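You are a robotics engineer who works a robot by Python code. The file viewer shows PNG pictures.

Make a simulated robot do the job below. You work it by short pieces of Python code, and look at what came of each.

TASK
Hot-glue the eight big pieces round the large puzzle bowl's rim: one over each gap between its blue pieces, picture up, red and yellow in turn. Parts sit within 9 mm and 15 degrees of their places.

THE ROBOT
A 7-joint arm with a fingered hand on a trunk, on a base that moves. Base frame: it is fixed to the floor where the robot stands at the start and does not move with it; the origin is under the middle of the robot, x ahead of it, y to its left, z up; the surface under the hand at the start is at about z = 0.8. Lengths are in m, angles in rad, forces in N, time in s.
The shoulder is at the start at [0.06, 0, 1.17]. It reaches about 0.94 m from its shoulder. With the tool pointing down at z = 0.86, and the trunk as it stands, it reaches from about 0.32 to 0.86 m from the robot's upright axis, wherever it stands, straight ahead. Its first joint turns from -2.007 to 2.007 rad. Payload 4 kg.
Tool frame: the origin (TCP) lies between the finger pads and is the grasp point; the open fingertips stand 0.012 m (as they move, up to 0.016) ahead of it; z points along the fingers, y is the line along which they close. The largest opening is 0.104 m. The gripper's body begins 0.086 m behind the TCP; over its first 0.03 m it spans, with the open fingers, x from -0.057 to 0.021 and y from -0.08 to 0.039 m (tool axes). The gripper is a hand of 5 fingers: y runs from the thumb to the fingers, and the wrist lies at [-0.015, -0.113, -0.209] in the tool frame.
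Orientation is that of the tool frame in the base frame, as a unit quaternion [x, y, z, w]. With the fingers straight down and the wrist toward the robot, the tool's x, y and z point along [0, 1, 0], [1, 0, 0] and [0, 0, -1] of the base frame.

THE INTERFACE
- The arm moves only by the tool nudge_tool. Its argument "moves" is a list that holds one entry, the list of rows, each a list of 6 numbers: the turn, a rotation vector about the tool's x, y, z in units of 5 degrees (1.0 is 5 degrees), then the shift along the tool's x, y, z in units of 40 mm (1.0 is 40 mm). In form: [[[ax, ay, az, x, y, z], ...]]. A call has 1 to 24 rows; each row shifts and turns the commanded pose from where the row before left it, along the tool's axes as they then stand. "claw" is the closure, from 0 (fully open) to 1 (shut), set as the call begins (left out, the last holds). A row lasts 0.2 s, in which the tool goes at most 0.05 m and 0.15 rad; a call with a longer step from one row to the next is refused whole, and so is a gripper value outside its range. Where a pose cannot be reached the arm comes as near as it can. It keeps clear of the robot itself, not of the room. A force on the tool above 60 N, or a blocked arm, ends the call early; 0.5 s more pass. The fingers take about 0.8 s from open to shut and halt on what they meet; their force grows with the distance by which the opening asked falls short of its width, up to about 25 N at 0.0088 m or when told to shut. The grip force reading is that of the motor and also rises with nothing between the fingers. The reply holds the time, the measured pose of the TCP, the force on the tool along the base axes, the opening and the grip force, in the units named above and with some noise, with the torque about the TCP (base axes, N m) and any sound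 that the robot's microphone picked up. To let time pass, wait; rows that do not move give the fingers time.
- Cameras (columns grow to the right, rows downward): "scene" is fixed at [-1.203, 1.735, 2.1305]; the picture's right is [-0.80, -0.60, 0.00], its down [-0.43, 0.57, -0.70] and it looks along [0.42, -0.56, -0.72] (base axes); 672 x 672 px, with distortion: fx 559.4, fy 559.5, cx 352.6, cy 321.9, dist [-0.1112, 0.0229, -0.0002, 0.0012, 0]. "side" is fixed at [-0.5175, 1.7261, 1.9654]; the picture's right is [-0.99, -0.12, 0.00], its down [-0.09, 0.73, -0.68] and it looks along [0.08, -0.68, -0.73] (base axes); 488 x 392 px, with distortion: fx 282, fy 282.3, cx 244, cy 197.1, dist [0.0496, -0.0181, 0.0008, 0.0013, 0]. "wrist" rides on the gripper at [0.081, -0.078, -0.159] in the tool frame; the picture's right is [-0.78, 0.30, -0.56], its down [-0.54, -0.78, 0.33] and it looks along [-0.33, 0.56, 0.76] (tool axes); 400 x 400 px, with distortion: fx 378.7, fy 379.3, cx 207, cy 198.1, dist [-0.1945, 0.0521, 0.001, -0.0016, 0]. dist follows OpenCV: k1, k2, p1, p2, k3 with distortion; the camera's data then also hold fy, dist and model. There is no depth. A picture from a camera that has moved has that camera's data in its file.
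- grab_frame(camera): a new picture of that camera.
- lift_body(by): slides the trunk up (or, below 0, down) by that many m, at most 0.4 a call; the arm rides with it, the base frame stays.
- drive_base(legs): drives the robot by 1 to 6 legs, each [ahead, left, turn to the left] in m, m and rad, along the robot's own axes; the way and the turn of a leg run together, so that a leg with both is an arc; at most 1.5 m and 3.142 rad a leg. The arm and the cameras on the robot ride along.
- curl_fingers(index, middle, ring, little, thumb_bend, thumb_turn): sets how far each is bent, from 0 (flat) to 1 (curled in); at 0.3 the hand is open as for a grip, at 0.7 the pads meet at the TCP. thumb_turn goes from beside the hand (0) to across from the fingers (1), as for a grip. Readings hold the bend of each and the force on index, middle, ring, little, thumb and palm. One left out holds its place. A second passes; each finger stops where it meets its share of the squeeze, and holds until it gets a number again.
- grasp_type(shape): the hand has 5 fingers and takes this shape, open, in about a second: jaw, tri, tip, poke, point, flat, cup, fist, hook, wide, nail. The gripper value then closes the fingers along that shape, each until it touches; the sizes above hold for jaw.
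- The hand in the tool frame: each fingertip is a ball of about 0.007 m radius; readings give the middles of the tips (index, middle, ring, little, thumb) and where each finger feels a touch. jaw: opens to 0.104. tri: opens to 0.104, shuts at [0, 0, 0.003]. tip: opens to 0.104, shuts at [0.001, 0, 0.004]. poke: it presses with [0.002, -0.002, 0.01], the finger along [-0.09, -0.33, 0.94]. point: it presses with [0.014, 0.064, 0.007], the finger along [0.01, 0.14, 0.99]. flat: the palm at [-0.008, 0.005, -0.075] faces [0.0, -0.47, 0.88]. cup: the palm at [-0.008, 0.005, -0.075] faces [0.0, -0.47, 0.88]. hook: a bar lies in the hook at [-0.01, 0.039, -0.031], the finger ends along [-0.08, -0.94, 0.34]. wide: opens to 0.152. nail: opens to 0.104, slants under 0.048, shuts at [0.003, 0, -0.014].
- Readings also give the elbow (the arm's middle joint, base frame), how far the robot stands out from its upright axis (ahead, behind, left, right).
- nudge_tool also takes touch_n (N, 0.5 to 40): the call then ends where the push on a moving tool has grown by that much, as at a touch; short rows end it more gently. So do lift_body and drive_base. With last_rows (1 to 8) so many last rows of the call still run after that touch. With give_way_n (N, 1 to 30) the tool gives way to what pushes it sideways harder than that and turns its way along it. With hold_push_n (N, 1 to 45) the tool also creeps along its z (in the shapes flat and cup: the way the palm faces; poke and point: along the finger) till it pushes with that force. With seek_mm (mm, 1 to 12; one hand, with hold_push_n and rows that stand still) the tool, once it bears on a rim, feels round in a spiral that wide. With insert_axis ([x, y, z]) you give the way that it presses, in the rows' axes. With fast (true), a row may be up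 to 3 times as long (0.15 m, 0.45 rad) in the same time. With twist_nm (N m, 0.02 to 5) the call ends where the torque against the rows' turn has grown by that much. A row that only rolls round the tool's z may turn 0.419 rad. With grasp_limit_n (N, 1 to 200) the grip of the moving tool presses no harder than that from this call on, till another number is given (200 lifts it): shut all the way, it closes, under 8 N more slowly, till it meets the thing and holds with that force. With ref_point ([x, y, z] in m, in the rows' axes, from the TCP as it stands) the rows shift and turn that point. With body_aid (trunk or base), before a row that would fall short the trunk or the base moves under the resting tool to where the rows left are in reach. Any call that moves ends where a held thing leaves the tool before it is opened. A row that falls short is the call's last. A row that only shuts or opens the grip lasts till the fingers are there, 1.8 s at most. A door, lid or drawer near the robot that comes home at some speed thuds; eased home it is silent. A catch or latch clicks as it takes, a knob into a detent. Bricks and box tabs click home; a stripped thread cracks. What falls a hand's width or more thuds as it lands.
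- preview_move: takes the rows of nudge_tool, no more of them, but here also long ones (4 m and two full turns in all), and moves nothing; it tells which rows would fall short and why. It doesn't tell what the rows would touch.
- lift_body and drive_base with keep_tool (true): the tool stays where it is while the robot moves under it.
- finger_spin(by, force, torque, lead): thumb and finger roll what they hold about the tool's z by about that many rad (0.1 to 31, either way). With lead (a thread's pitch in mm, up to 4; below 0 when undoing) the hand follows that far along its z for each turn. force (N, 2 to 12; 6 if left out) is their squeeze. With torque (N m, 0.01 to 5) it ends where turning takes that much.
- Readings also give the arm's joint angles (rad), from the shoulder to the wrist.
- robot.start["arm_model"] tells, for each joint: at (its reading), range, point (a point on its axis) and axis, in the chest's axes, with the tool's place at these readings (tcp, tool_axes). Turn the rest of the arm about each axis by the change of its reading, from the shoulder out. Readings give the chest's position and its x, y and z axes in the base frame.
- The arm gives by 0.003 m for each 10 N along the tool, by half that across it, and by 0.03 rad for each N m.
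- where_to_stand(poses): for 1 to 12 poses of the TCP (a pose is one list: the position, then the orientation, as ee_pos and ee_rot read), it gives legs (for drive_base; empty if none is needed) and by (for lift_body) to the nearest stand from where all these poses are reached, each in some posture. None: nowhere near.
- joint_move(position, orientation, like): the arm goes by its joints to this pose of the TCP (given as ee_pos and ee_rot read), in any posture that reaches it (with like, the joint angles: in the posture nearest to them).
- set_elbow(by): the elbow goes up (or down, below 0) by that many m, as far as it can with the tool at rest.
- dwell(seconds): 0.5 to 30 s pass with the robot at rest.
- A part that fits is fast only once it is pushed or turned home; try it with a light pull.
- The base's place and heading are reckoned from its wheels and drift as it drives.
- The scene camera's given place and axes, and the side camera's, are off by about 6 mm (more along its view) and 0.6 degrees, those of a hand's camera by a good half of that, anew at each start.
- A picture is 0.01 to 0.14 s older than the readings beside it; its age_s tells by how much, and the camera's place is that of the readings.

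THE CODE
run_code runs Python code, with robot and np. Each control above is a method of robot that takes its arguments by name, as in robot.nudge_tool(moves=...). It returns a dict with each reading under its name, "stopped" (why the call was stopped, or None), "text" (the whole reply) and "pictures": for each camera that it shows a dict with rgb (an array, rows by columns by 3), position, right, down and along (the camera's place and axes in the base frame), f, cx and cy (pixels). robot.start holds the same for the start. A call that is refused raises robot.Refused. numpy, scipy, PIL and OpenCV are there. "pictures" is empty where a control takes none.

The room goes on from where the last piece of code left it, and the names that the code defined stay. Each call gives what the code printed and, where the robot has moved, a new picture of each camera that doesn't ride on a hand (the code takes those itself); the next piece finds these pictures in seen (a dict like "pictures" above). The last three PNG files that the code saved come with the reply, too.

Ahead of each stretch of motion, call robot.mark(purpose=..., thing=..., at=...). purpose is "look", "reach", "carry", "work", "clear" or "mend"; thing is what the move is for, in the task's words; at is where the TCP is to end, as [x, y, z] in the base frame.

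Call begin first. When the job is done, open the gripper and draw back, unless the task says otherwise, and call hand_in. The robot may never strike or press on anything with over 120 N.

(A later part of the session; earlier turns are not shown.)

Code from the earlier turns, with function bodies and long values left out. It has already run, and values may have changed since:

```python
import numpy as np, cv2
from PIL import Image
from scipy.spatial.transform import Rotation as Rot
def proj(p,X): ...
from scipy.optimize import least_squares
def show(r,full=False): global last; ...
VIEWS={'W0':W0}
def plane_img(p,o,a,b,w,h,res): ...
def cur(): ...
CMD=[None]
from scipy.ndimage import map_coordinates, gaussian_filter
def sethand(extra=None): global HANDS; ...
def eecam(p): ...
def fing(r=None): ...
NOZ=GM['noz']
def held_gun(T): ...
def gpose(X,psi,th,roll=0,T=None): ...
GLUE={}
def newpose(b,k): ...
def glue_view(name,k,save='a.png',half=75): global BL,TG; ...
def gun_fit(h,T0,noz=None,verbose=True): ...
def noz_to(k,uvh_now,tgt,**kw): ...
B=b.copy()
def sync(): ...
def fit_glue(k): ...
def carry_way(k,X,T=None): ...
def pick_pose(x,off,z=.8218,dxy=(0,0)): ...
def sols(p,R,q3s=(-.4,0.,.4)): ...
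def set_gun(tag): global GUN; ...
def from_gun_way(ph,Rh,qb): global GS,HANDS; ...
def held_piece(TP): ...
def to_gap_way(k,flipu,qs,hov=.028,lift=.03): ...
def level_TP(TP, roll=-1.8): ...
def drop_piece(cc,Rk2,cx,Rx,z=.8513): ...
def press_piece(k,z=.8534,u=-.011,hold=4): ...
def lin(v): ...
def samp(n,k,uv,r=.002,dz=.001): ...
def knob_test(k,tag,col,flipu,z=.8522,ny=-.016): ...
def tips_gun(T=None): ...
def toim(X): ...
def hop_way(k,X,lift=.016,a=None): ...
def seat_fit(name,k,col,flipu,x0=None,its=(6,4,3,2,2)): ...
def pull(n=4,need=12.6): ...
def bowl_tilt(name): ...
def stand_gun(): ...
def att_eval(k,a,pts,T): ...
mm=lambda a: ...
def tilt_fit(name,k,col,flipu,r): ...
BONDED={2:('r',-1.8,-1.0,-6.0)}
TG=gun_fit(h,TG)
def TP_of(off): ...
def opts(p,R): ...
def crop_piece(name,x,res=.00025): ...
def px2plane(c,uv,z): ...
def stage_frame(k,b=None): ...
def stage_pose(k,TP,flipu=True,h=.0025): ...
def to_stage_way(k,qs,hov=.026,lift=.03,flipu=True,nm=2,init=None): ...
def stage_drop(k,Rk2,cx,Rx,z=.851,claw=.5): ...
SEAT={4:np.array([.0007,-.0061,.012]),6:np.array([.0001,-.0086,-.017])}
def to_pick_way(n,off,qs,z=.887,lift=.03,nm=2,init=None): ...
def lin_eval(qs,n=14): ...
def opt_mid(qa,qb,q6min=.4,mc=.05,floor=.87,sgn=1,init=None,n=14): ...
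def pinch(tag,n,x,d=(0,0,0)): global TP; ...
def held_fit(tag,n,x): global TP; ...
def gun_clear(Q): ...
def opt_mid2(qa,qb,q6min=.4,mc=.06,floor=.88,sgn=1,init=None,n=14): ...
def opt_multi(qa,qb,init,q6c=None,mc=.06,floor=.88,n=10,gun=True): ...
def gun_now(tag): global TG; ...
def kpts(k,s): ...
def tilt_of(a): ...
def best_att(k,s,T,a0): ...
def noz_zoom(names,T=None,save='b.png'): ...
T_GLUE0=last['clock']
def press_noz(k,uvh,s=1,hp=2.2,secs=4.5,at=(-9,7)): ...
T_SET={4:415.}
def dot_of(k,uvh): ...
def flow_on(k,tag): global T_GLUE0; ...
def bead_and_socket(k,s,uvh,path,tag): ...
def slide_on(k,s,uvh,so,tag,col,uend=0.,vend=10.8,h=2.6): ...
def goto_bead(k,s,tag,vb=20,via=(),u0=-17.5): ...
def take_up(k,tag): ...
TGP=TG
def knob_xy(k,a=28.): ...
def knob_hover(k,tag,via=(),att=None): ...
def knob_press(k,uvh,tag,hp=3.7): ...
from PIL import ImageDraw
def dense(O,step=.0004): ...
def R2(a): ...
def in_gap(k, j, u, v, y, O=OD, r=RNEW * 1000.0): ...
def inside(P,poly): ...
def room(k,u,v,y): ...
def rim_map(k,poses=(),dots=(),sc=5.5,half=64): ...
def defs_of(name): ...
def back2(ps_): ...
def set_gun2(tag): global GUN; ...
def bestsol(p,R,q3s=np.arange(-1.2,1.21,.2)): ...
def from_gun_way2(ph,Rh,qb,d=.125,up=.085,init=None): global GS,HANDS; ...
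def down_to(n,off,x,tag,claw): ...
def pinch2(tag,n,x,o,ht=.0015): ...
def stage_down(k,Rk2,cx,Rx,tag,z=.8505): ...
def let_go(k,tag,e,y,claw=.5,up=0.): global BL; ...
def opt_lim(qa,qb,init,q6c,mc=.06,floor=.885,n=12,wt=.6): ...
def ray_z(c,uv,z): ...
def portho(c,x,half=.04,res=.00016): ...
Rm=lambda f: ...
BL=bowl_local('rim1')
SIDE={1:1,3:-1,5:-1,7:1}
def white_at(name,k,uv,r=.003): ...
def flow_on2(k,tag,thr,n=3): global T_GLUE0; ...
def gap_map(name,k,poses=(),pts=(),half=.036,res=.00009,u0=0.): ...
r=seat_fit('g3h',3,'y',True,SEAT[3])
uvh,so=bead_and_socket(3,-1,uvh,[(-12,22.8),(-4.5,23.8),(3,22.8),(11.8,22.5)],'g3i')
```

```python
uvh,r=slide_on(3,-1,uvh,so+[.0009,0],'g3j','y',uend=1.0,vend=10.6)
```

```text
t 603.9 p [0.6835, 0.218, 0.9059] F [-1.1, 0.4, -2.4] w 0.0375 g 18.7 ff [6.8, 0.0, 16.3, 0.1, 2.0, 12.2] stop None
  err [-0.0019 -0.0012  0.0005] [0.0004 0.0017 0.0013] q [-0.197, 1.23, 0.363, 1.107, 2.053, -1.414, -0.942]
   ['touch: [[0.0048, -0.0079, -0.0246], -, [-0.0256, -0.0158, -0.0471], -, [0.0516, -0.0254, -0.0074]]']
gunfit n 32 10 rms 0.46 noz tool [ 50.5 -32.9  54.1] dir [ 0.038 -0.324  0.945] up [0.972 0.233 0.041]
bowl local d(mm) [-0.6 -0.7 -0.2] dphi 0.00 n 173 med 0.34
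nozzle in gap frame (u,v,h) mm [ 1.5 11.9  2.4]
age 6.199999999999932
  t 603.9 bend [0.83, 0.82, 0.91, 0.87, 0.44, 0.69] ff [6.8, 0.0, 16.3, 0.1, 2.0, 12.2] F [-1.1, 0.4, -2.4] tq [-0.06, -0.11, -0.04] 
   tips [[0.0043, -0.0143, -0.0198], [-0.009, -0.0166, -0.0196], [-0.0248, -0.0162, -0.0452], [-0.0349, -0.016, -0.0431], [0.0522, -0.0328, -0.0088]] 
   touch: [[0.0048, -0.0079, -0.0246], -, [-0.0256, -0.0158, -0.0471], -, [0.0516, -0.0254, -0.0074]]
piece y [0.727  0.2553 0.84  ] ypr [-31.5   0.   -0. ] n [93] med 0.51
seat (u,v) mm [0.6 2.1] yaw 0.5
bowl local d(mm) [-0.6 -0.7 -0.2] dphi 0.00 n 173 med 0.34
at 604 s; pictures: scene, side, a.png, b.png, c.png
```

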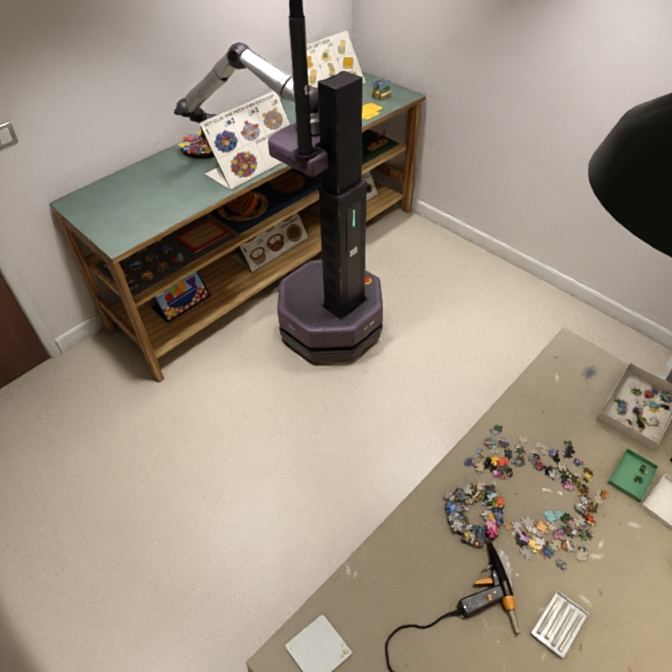

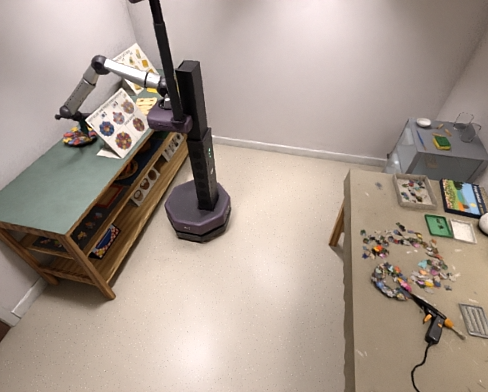

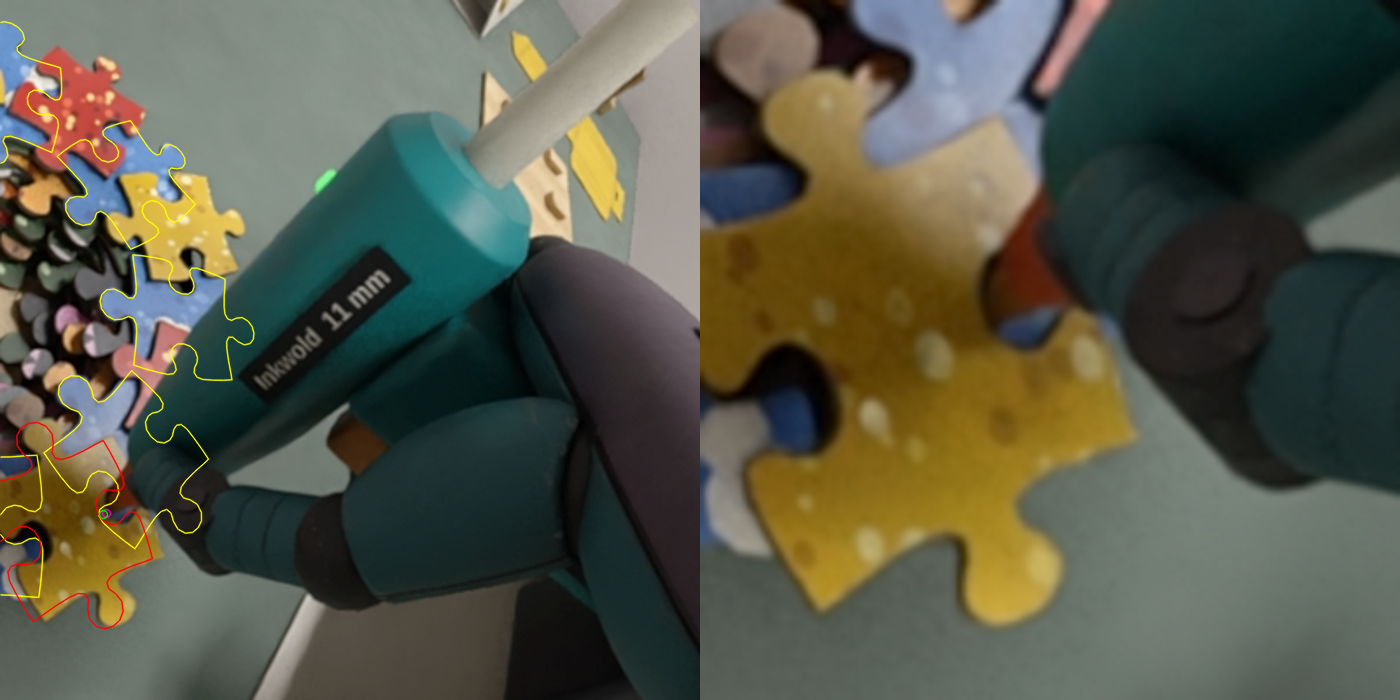

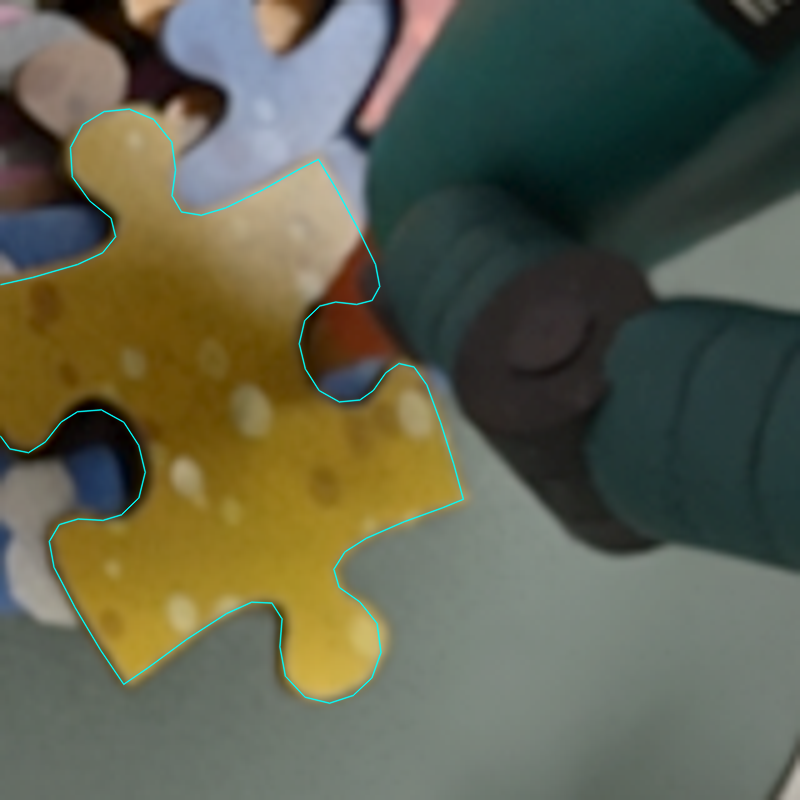

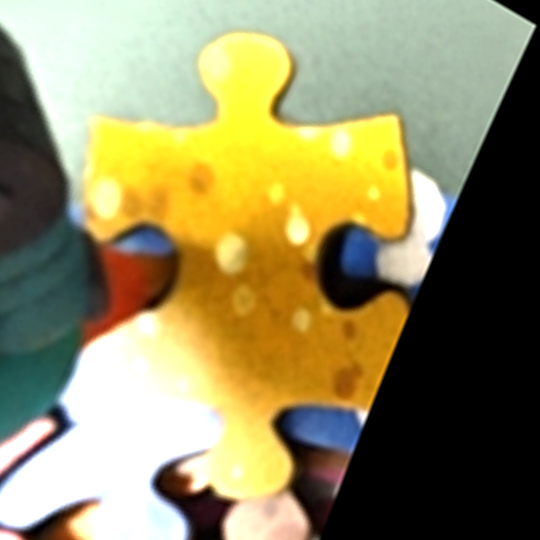

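```python
noz_to(3,uvh,mm([[1.3,9.0,2.5]]),v=.004,v0=1,v1=.8,pre=False,hold=1)
uvh=glue_view('g3k',3); print('age',last['clock']-T_GLUE0); fing(); r=seat_fit('g3k',3,'y',True,[.0006,0,0],its=(6,4,3,2,2))
Image.fromarray(gap_map('g3k',3,[(r[0]*1e3,r[1]*1e3,np.degrees(r[2]))],[uvh[:2]*1e3])).save('c.png')
```

```text
t 604.9 p [0.6868, 0.2203, 0.905] F [0.2, 0.7, -2.9] w 0.034 g 9.9 ff [0.5, 0.4, 8.6, 3.4, 1.0, 4.8] stop None
  err [-0.0003 -0.0013 -0.0005] [0.0004 0.0017 0.0013] q [-0.202, 1.237, 0.365, 1.093, 2.053, -1.421, -0.946]
   ['touch: [[0.0117, 0.0217, -0.0738], [-0.0095, -0.0095, -0.0261], [-0.026, -0.0166, -0.0469], [-0.0315, -0.0152, -0.0444], [0.0499, -0.0237, -0.0077]]']
gunfit n 32 10 rms 0.47 noz tool [ 49.9 -28.7  54.9] dir [ 0.032 -0.292  0.956] up [0.97  0.241 0.041]
bowl local d(mm) [ 0.6 -0.3  0.5] dphi -0.48 n 185 med 0.31
nozzle in gap frame (u,v,h) mm [-0.9 13.   1.8]
age 7.199999999999932
  t 604.9 bend [0.81, 0.83, 0.91, 0.88, 0.46, 0.7] ff [0.5, 0.4, 8.6, 3.4, 1.0, 4.8] F [0.2, 0.7, -2.9] tq [-0.04, -0.11, 0.0] 
   tips [[0.005, -0.0117, -0.0168], [-0.0095, -0.0154, -0.0215], [-0.0256, -0.0161, -0.0466], [-0.0331, -0.015, -0.0442], [0.0501, -0.0299, -0.0074]] 
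   touch: [[0.0117, 0.0217, -0.0738], [-0.0095, -0.0095, -0.0261], [-0.026, -0.0166, -0.0469], [-0.0315, -0.0152, -0.0444], [0.0499, -0.0237, -0.0077]]
piece y [0.7288 0.2564 0.8407] ypr [-31.7   0.   -0. ] n [104] med 0.47
seat (u,v) mm [0.5 1.9] yaw 0.8
at 605 s; pictures: scene, side, a.png, b.png, c.png
```

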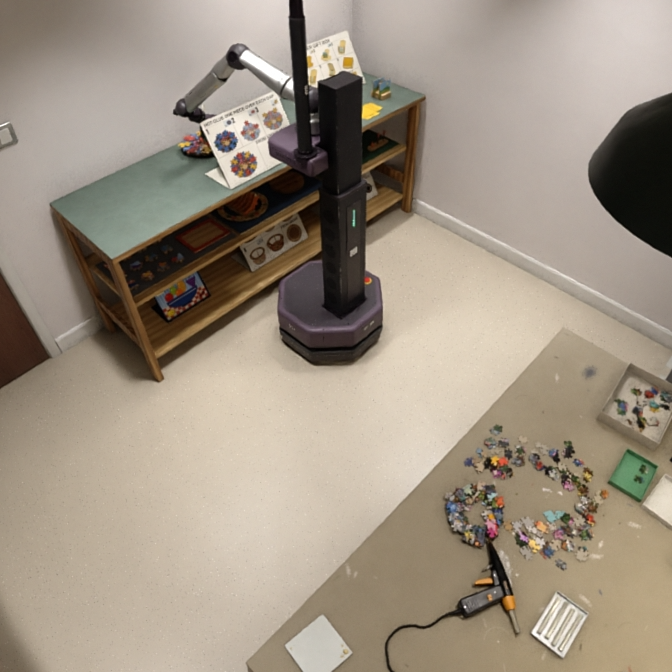

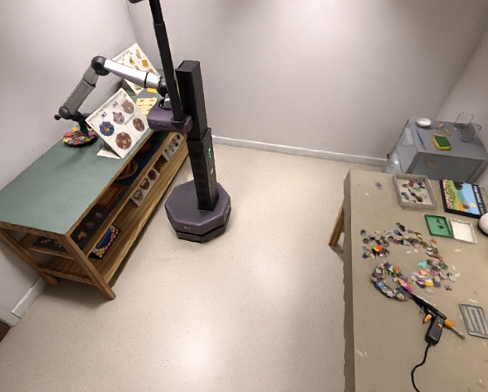

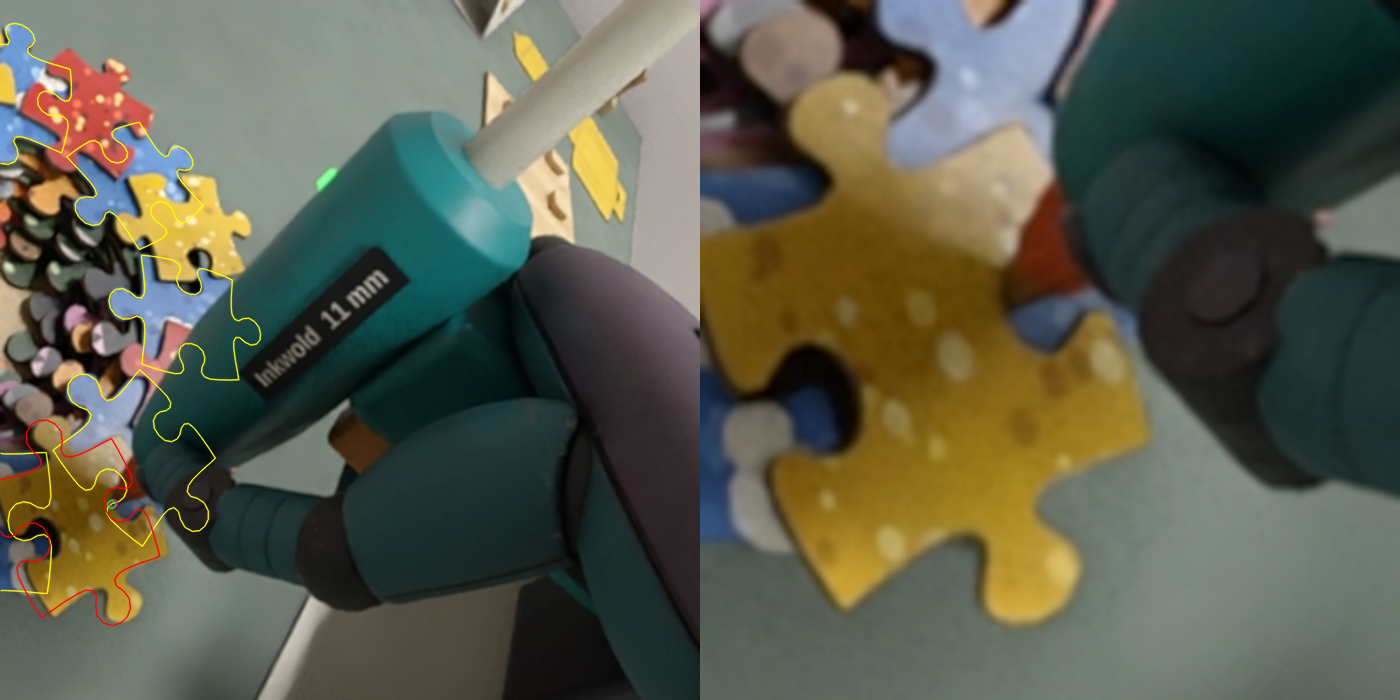

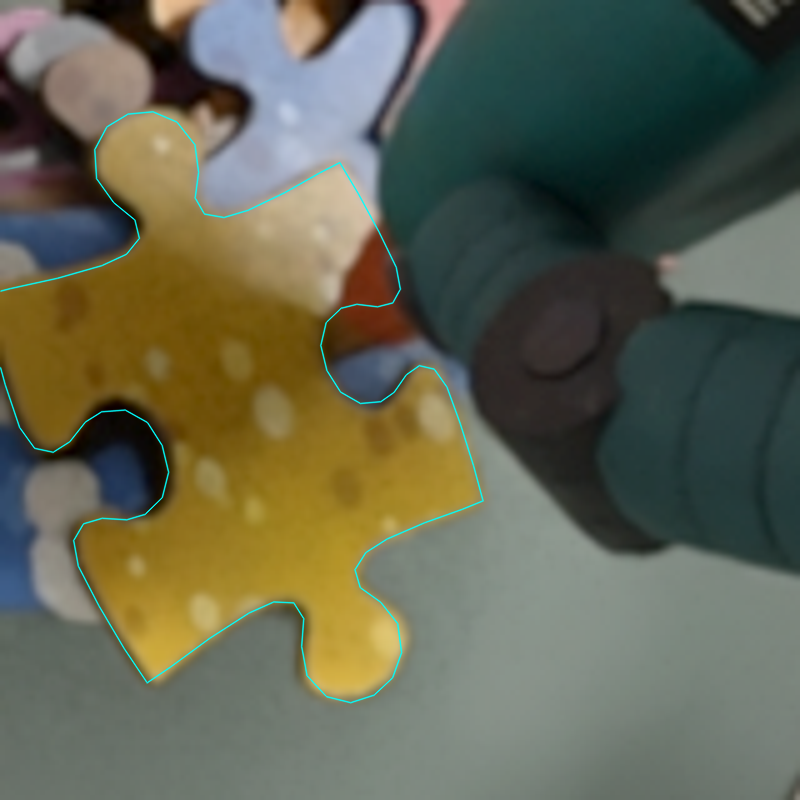

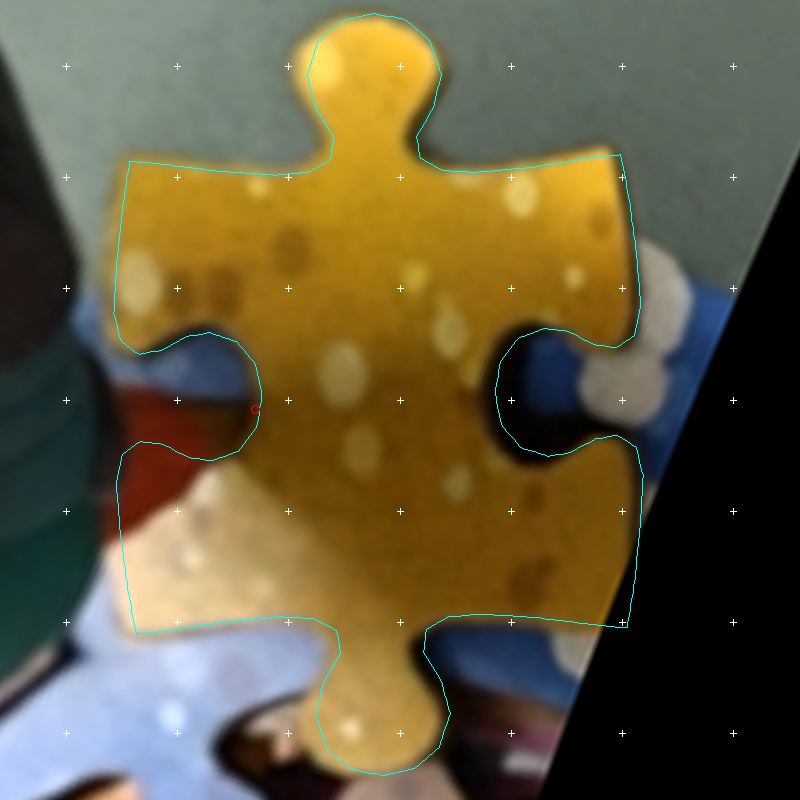

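```python
press_noz(3,uvh,s=-1,hp=3.6,at=(-9,8))
uvh=glue_view('g3l',3); tips_gun(); r=seat_fit('g3l',3,'y',True,r,its=(5,4,3,2,2)); print('age',last['clock']-T_GLUE0)
Image.fromarray(gap_map('g3l',3,[(r[0]*1e3,r[1]*1e3,np.degrees(r[2]))],[uvh[:2]*1e3])).save('c.png')
```

```text
t 606.6 p [0.7043, 0.2356, 0.9084] F [-0.6, 0.0, -0.2] w 0.0345 g 9.2 ff [2.5, 0.0, 8.7, 0.0, 1.2, 7.0] stop None
  err [-0.0008  0.0005  0.0011] [ 0.0005 -0.0003  0.0014] q [-0.232, 1.285, 0.374, 0.974, 2.056, -1.466, -0.993]
   ['touch: [[0.0039, -0.0068, -0.0239], -, [-0.0259, -0.0156, -0.0467], -, [0.0488, -0.0236, -0.0078]]']
  t 606.6 bend [0.82, 0.83, 0.91, 0.88, 0.47, 0.7] ff [2.5, 0.0, 8.7, 0.0, 1.2, 7.0] F [-0.44, -0.28, -1.85] tq [-0.02, -0.17, 0.03] 
   tips [[0.0037, -0.0134, -0.0201], [-0.0095, -0.0154, -0.0215], [-0.0256, -0.0161, -0.0466], [-0.0331, -0.015, -0.0442], [0.0486, -0.0304, -0.0087]] 
   touch: [[0.0039, -0.0068, -0.0239], -, [-0.0259, -0.0156, -0.0467], -, [0.0488, -0.0236, -0.0078]]
t 611.1 p [0.7043, 0.2356, 0.9082] F [-0.5, -0.9, -2.0] w 0.0345 g 9.7 ff [2.6, 0.1, 8.6, 0.0, 1.3, 7.1] stop None
  t 611.1 bend [0.82, 0.83, 0.91, 0.88, 0.47, 0.7] ff [2.6, 0.1, 8.6, 0.0, 1.3, 7.1] F [-0.79, -0.4, -0.72] tq [-0.01, -0.21, -0.02] 
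   tips [[0.0037, -0.0134, -0.0201], [-0.0095, -0.0154, -0.0215], [-0.0256, -0.0161, -0.0466], [-0.0331, -0.015, -0.0442], [0.0486, -0.0304, -0.0087]] 
   touch: [[0.0035, -0.0074, -0.024], -, [-0.0262, -0.0162, -0.0467], -, [0.0489, -0.0231, -0.0078]]
gunfit n 32 13 rms 0.49 noz tool [ 50.3 -29.2  54.3] dir [ 0.038 -0.296  0.954] up [0.968 0.248 0.039]
bowl local d(mm) [0.8 0.6 0.2] dphi -0.48 n 215 med 0.35
nozzle in gap frame (u,v,h) mm [-8.7 -9.1  4.9]
tau -17.2 pitch 2.2 tips in gun [[35.4, -4.1, 91.3], [34.1, -5.1, 78.0], [9.8, -1.1, 61.2], [11.4, -4.6, 54.3], [53.0, 19.3, 131.0]]
piece y [0.7289 0.2572 0.8404] ypr [-31.8   0.   -0. ] n [61] med 0.39
seat (u,v) mm [0.5 2. ] yaw 0.6
age 13.399999999999977
at 611 s; pictures: scene, side, a.png, b.png, c.png
```

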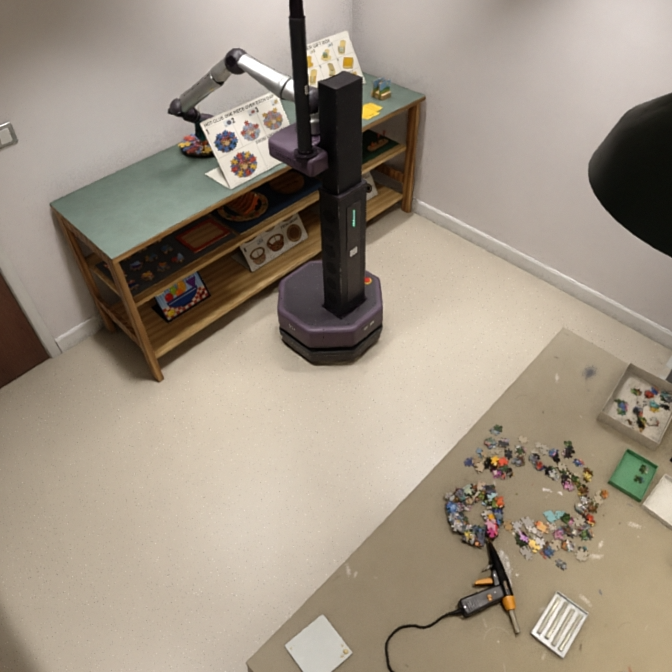

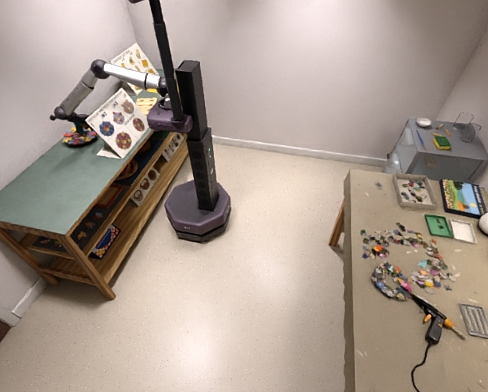

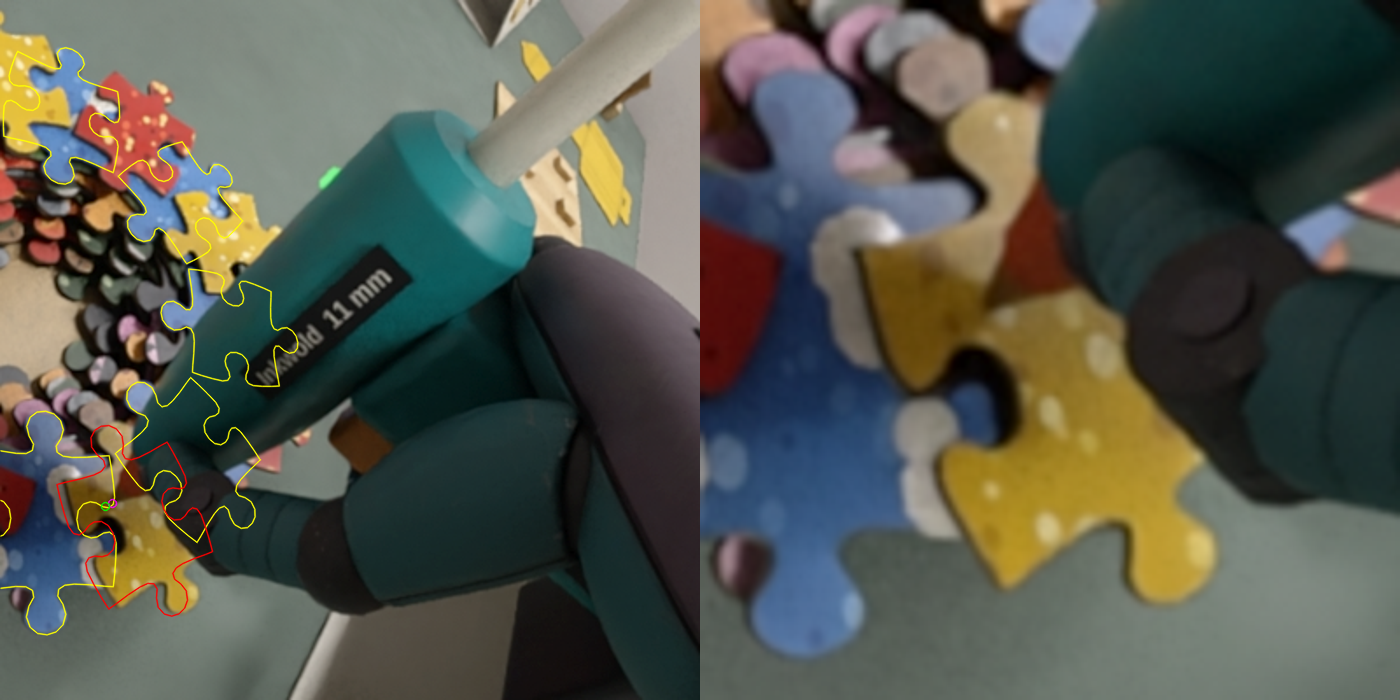

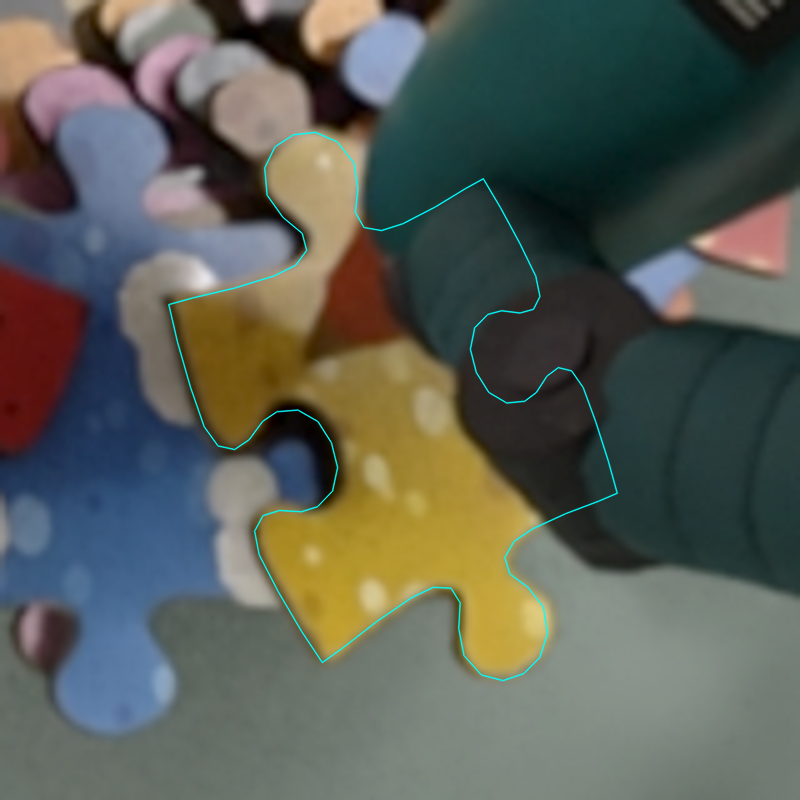

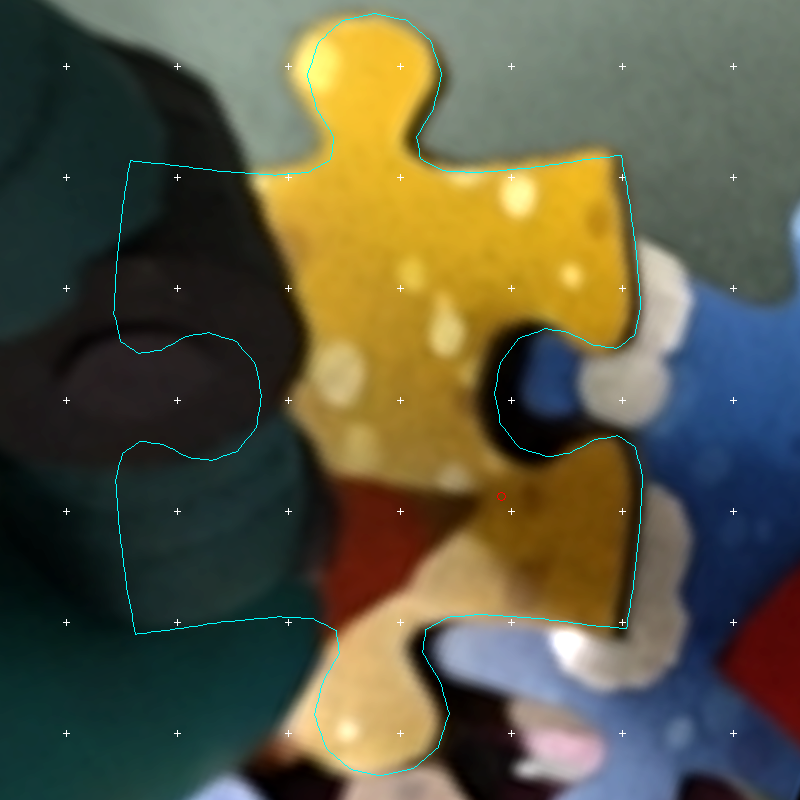

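```python
BONDED[3]=('y',0.5,2.0,0.6); T_SET[3]=604.
B[:]=BL; B[2]=.8379
TGP_old=TGP; TGP=gun_fit(VIEWS['g3h'],TG); sethand(held_gun(TG))
def tool_att(R,T):
    Rg=R@T[1]; f=lambda a: Rot.from_matrix(gpose([0,0,0],*a,T)[1].T@R).as_rotvec()
    return least_squares(f,[0,90,0]).x
print('now',tool_att(CMD[0][1],TGP).round(1))
for k in (5,7,1): GLUE[k]=best_att(k,SIDE[k],TGP,GLUE[k]+[0,.3,.3]); print('  tool turn from now',np.degrees(Rot.from_matrix(gpose([0,0,0],*GLUE[k],TGP)[1]@CMD[0][1].T).as_rotvec()).round(1))
SEAT[5]=np.array([.0017,.0073,np.radians(-4)])
Image.fromarray(np.hstack([rim_map(5,[(1.7,7.3,-4),(0,0,0)],[(-17.5,-20),(-10,-21.5),(-2.5,-22),(5,-20.5),(11.5,-20.5)],sc=5.5),rim_map(7,[(.8,-7.4,-1.5),(0,0,0)],[(-17.5,20),(-10,21.5),(-2.5,22),(5,20.5),(11.5,20.5)],sc=5.5)])).save('a.png')
```

```text
gunfit n 32 12 rms 0.41 noz tool [ 51.4 -35.2  52.8] dir [ 0.045 -0.342  0.939] up [0.971 0.234 0.039]
now [-8.4 99.8 11.1]
5 -1 [-22.9  90.2   0.1] tilt 0.2 err 0.0000 card 0.040 wall 0.092 q4 0.77 q6 -1.49
  tool turn from now [-13.1  -6.3 -13.5]
7 1 [15. 90. -0.] tilt 0.0 err 0.0000 card 0.050 wall 0.028 q4 0.63 q6 -1.02
  tool turn from now [-10.5 -10.4  24.2]
1 1 [12.2 92.4  3. ] tilt 3.9 err 0.0001 card 0.040 wall 0.059 q4 0.54 q6 -1.21
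  tool turn from now [-7.8 -7.7 21.4]
at 611 s; pictures: a.png
```

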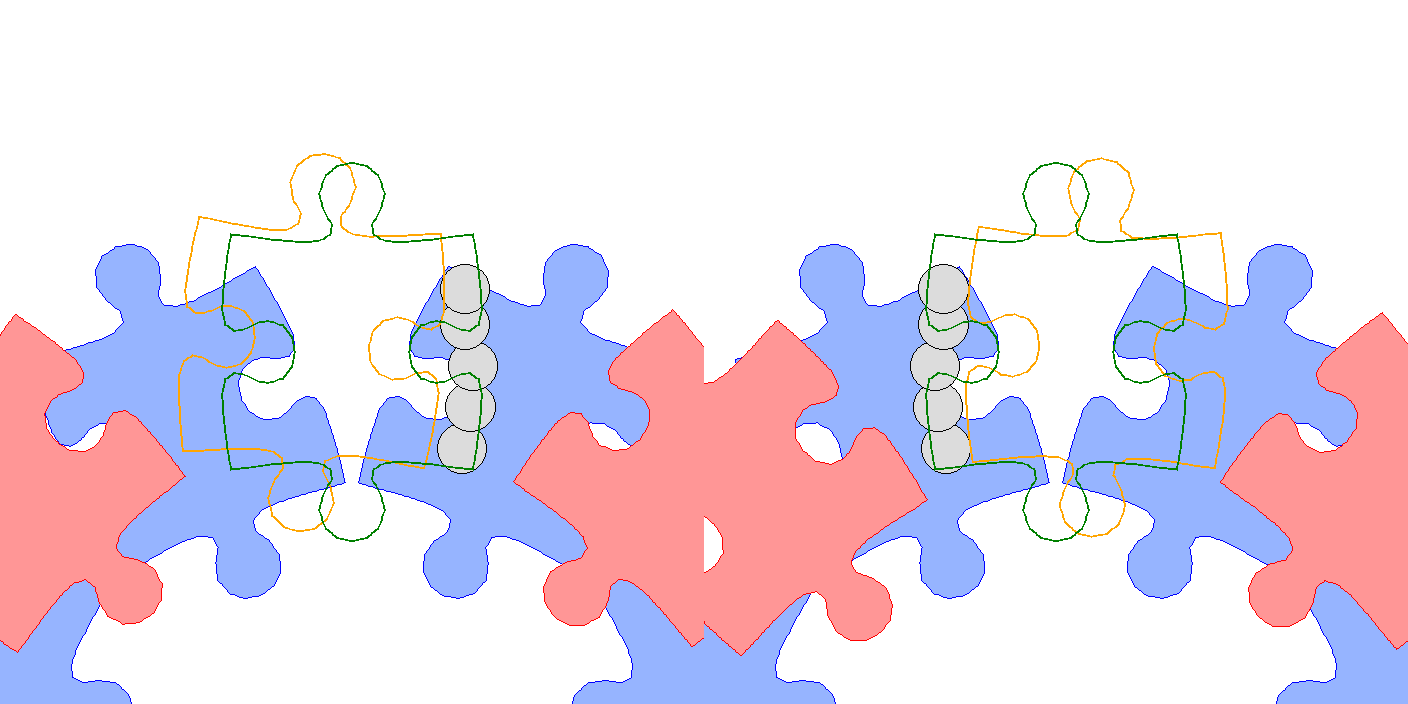

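```python
glue_view0=glue_view
def glue_view(name,k,save='a.png',half=75):
    u=glue_view0(name,k,save,half); h=VIEWS[name]; c=eecam(h); p,R=h['ee']; n=p+R@(TG[0]+TG[1]@NOZ); d=n-np.array(c['position']); d/=np.linalg.norm(d)
    b=newpose(BL,k)[1].T@d*.0029; u=u+[b[0],b[1],0]; print('  corrected',(u*1e3).round(1)); return u
def dot_of(k,uvh):
    Rk=newpose(BL,k)[1]; d=Rk.T@cur()[1]@TG[1][:,0]; o=uvh+d*((uvh[2]-.0024)/-d[2]); o[2]=0; return o
def gm(name,k,r,pts=()): Image.fromarray(gap_map(name,k,[(r[0]*1e3,r[1]*1e3,np.degrees(r[2]))],[np.array(p_)[:2]*1e3 for p_ in pts])).save('c.png')
GLUE[5]=np.array([-18.,92.,2.]); print(att_eval(5,GLUE[5],kpts(5,-1),TGP).round(3))
uvh=goto_bead(5,-1,'g5a',vb=20,u0=-19.5); fing()
r=seat_fit('g5a',5,'y',True,SEAT[5]); gm('g5a',5,r,[dot_of(5,uvh)])
```

```text
[[ 0.     0.046  0.128  0.988 -1.455]
 [ 0.     0.041  0.141  1.103 -1.4  ]
 [ 0.     0.055  0.097  0.86  -1.447]
 [ 0.     0.052  0.108  0.921 -1.438]
 [ 0.     0.051  0.116  0.949 -1.443]]
5 rows; ikerr 0.0002 clear card/wall/table/bowl [0.0482 0.128  0.0462 0.0063] q [-0.2   1.3   0.27  0.99  2.01 -1.51 -0.83] maxdq [0.01 0.02 0.03 0.01 0.02 0.01 0.05] q2max 1.3
t 612.9 p [0.7025, 0.1555, 0.9114] F [0.0, 0.0, -4.2] w 0.0345 g 9.3 ff [3.0, 0.1, 9.3, 0.1, 1.1, 5.8] stop None
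  err [0.0007 0.0003 0.    ] [-0.0047 -0.0007  0.0051] q [-0.195, 1.304, 0.276, 0.997, 1.993, -1.51, -0.827]
   ['touch: [[0.0039, -0.0071, -0.0247], -, [-0.0262, -0.016, -0.0471], -, [0.0486, -0.0245, -0.0067]]']
gunfit n 32 10 rms 0.35 noz tool [ 50.7 -29.7  54.7] dir [ 0.042 -0.303  0.952] up [0.967 0.252 0.038]
bowl local d(mm) [ 0.  -0.3  0.1] dphi -0.10 n 70 med 0.35
nozzle in gap frame (u,v,h) mm [-14.1 -17.1   8.4]
  corrected [-12.5 -16.9   8.4]
tau -17.6 pitch 2.4 tips in gun [[34.7, -4.1, 91.2], [33.4, -5.2, 77.9], [9.1, -1.0, 61.2], [10.7, -4.6, 54.3], [52.6, 19.3, 130.7]]
  t 612.9 bend [0.82, 0.83, 0.91, 0.88, 0.47, 0.7] ff [3.0, 0.1, 9.3, 0.1, 1.1, 5.8] F [0.0, 0.0, -4.2] tq [-0.1, -0.14, 0.03] 
   tips [[0.0037, -0.0134, -0.0201], [-0.0095, -0.0154, -0.0215], [-0.0256, -0.0161, -0.0466], [-0.0331, -0.015, -0.0442], [0.0486, -0.0304, -0.0087]] 
   touch: [[0.0039, -0.0071, -0.0247], -, [-0.0262, -0.016, -0.0471], -, [0.0486, -0.0245, -0.0067]]
piece y [0.7623 0.1368 0.8403] ypr [54.2  0.  -0. ] n [64] med 0.48
seat (u,v) mm [1.  7.7] yaw -3.2
at 613 s; pictures: scene, side, a.png, b.png, c.png
```

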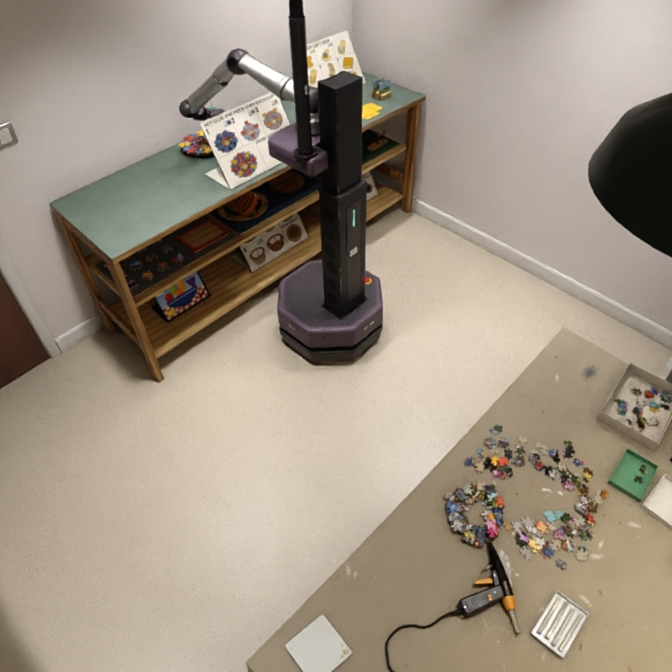

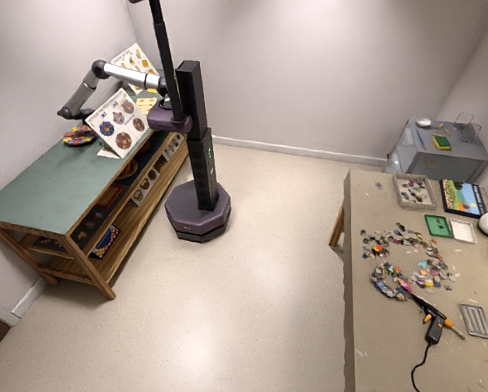

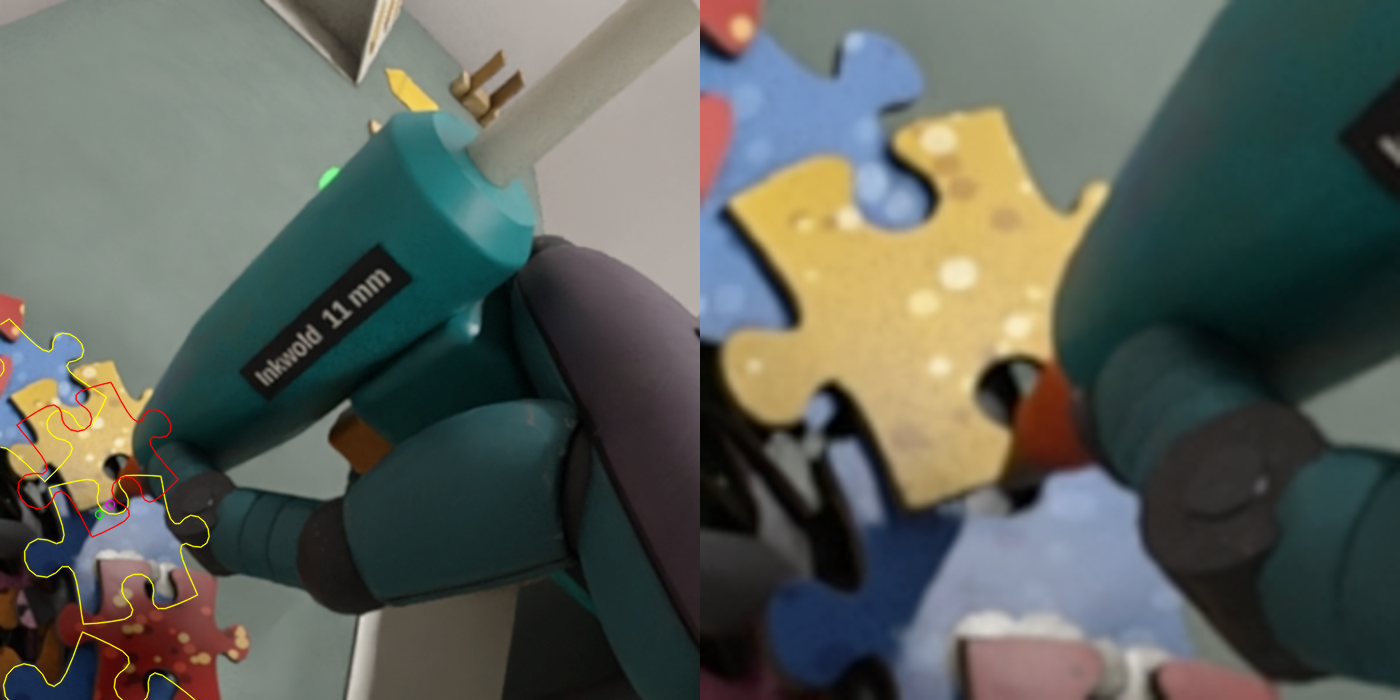

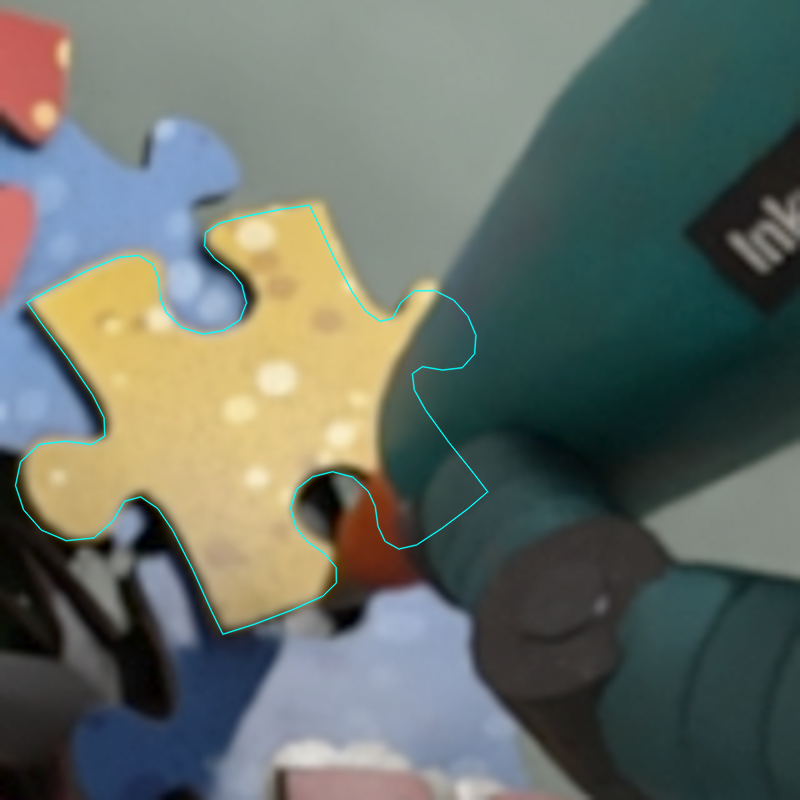

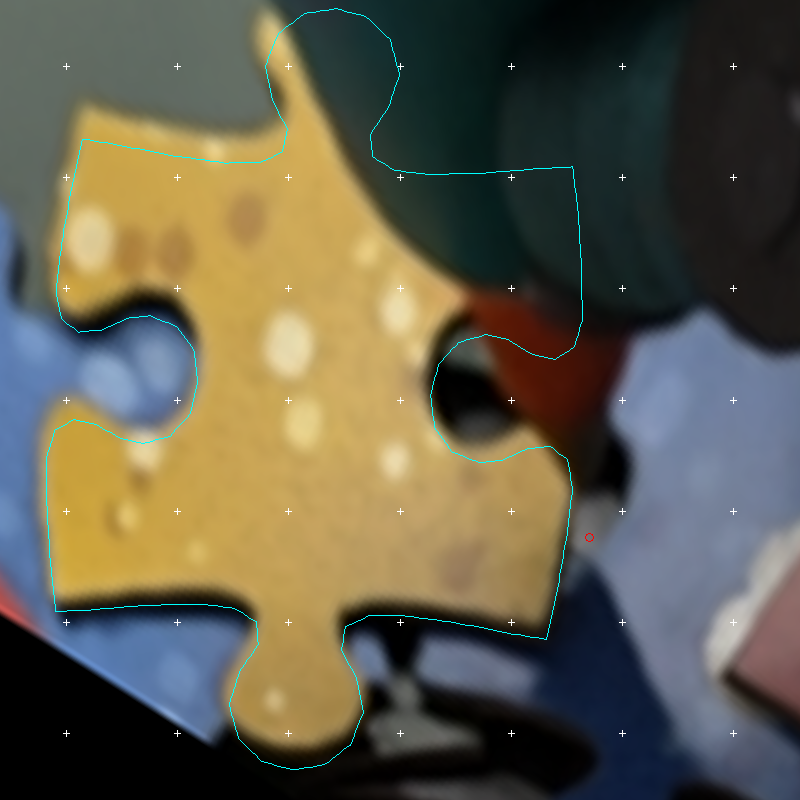

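```python
SEAT[5]=np.array([.0016,.0076,np.radians(-3.5)])
robot.mark(purpose='work',thing='lay hot glue beside the yellow piece',at=cur()[0].round(3).tolist())
show(robot.curl_fingers(index=1,middle=1,ring=.93,little=.88)); fing()
uvh=glue_view('g5b',5); tips_gun(); print('dot at',(dot_of(5,uvh)*1e3).round(1))
```

```text
t 614.3 p [0.7025, 0.1555, 0.9113] F [1.5, 0.3, -4.2] w 0.0352 g 17.4 ff [2.5, 8.8, 7.6, 1.3, 2.9, 12.8] stop None
  t 614.3 bend [0.84, 0.86, 0.92, 0.88, 0.46, 0.7] ff [2.5, 8.8, 7.6, 1.3, 2.9, 12.8] F [-0.14, 0.09, -3.66] tq [-0.15, -0.1, 0.03] 
   tips [[0.0044, -0.0155, -0.0244], [-0.0103, -0.0199, -0.029], [-0.0247, -0.0155, -0.0476], [-0.0341, -0.0147, -0.0455], [0.0499, -0.0295, -0.009]] 
   touch: [[0.012, 0.0209, -0.0728], [-0.0111, -0.0176, -0.0327], [-0.0241, -0.015, -0.0488], [-0.0329, -0.0113, -0.0466], [0.0487, -0.025, -0.0084]]
gunfit n 32 10 rms 0.32 noz tool [ 51.2 -32.4  53.3] dir [ 0.045 -0.33   0.943] up [0.963 0.266 0.047]
bowl local d(mm) [-0.  -0.3  0.2] dphi -0.09 n 70 med 0.34
nozzle in gap frame (u,v,h) mm [-17.  -18.    8.7]
  corrected [-15.4 -17.8   8.7]
tau -19.3 pitch 2.6 tips in gun [[31.9, -2.2, 91.1], [28.3, -0.6, 75.6], [8.7, -2.3, 62.0], [10.0, -6.2, 53.3], [53.0, 17.6, 131.9]]
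dot at [-15.5 -18.    0. ]
at 614 s; pictures: scene, side, a.png
```

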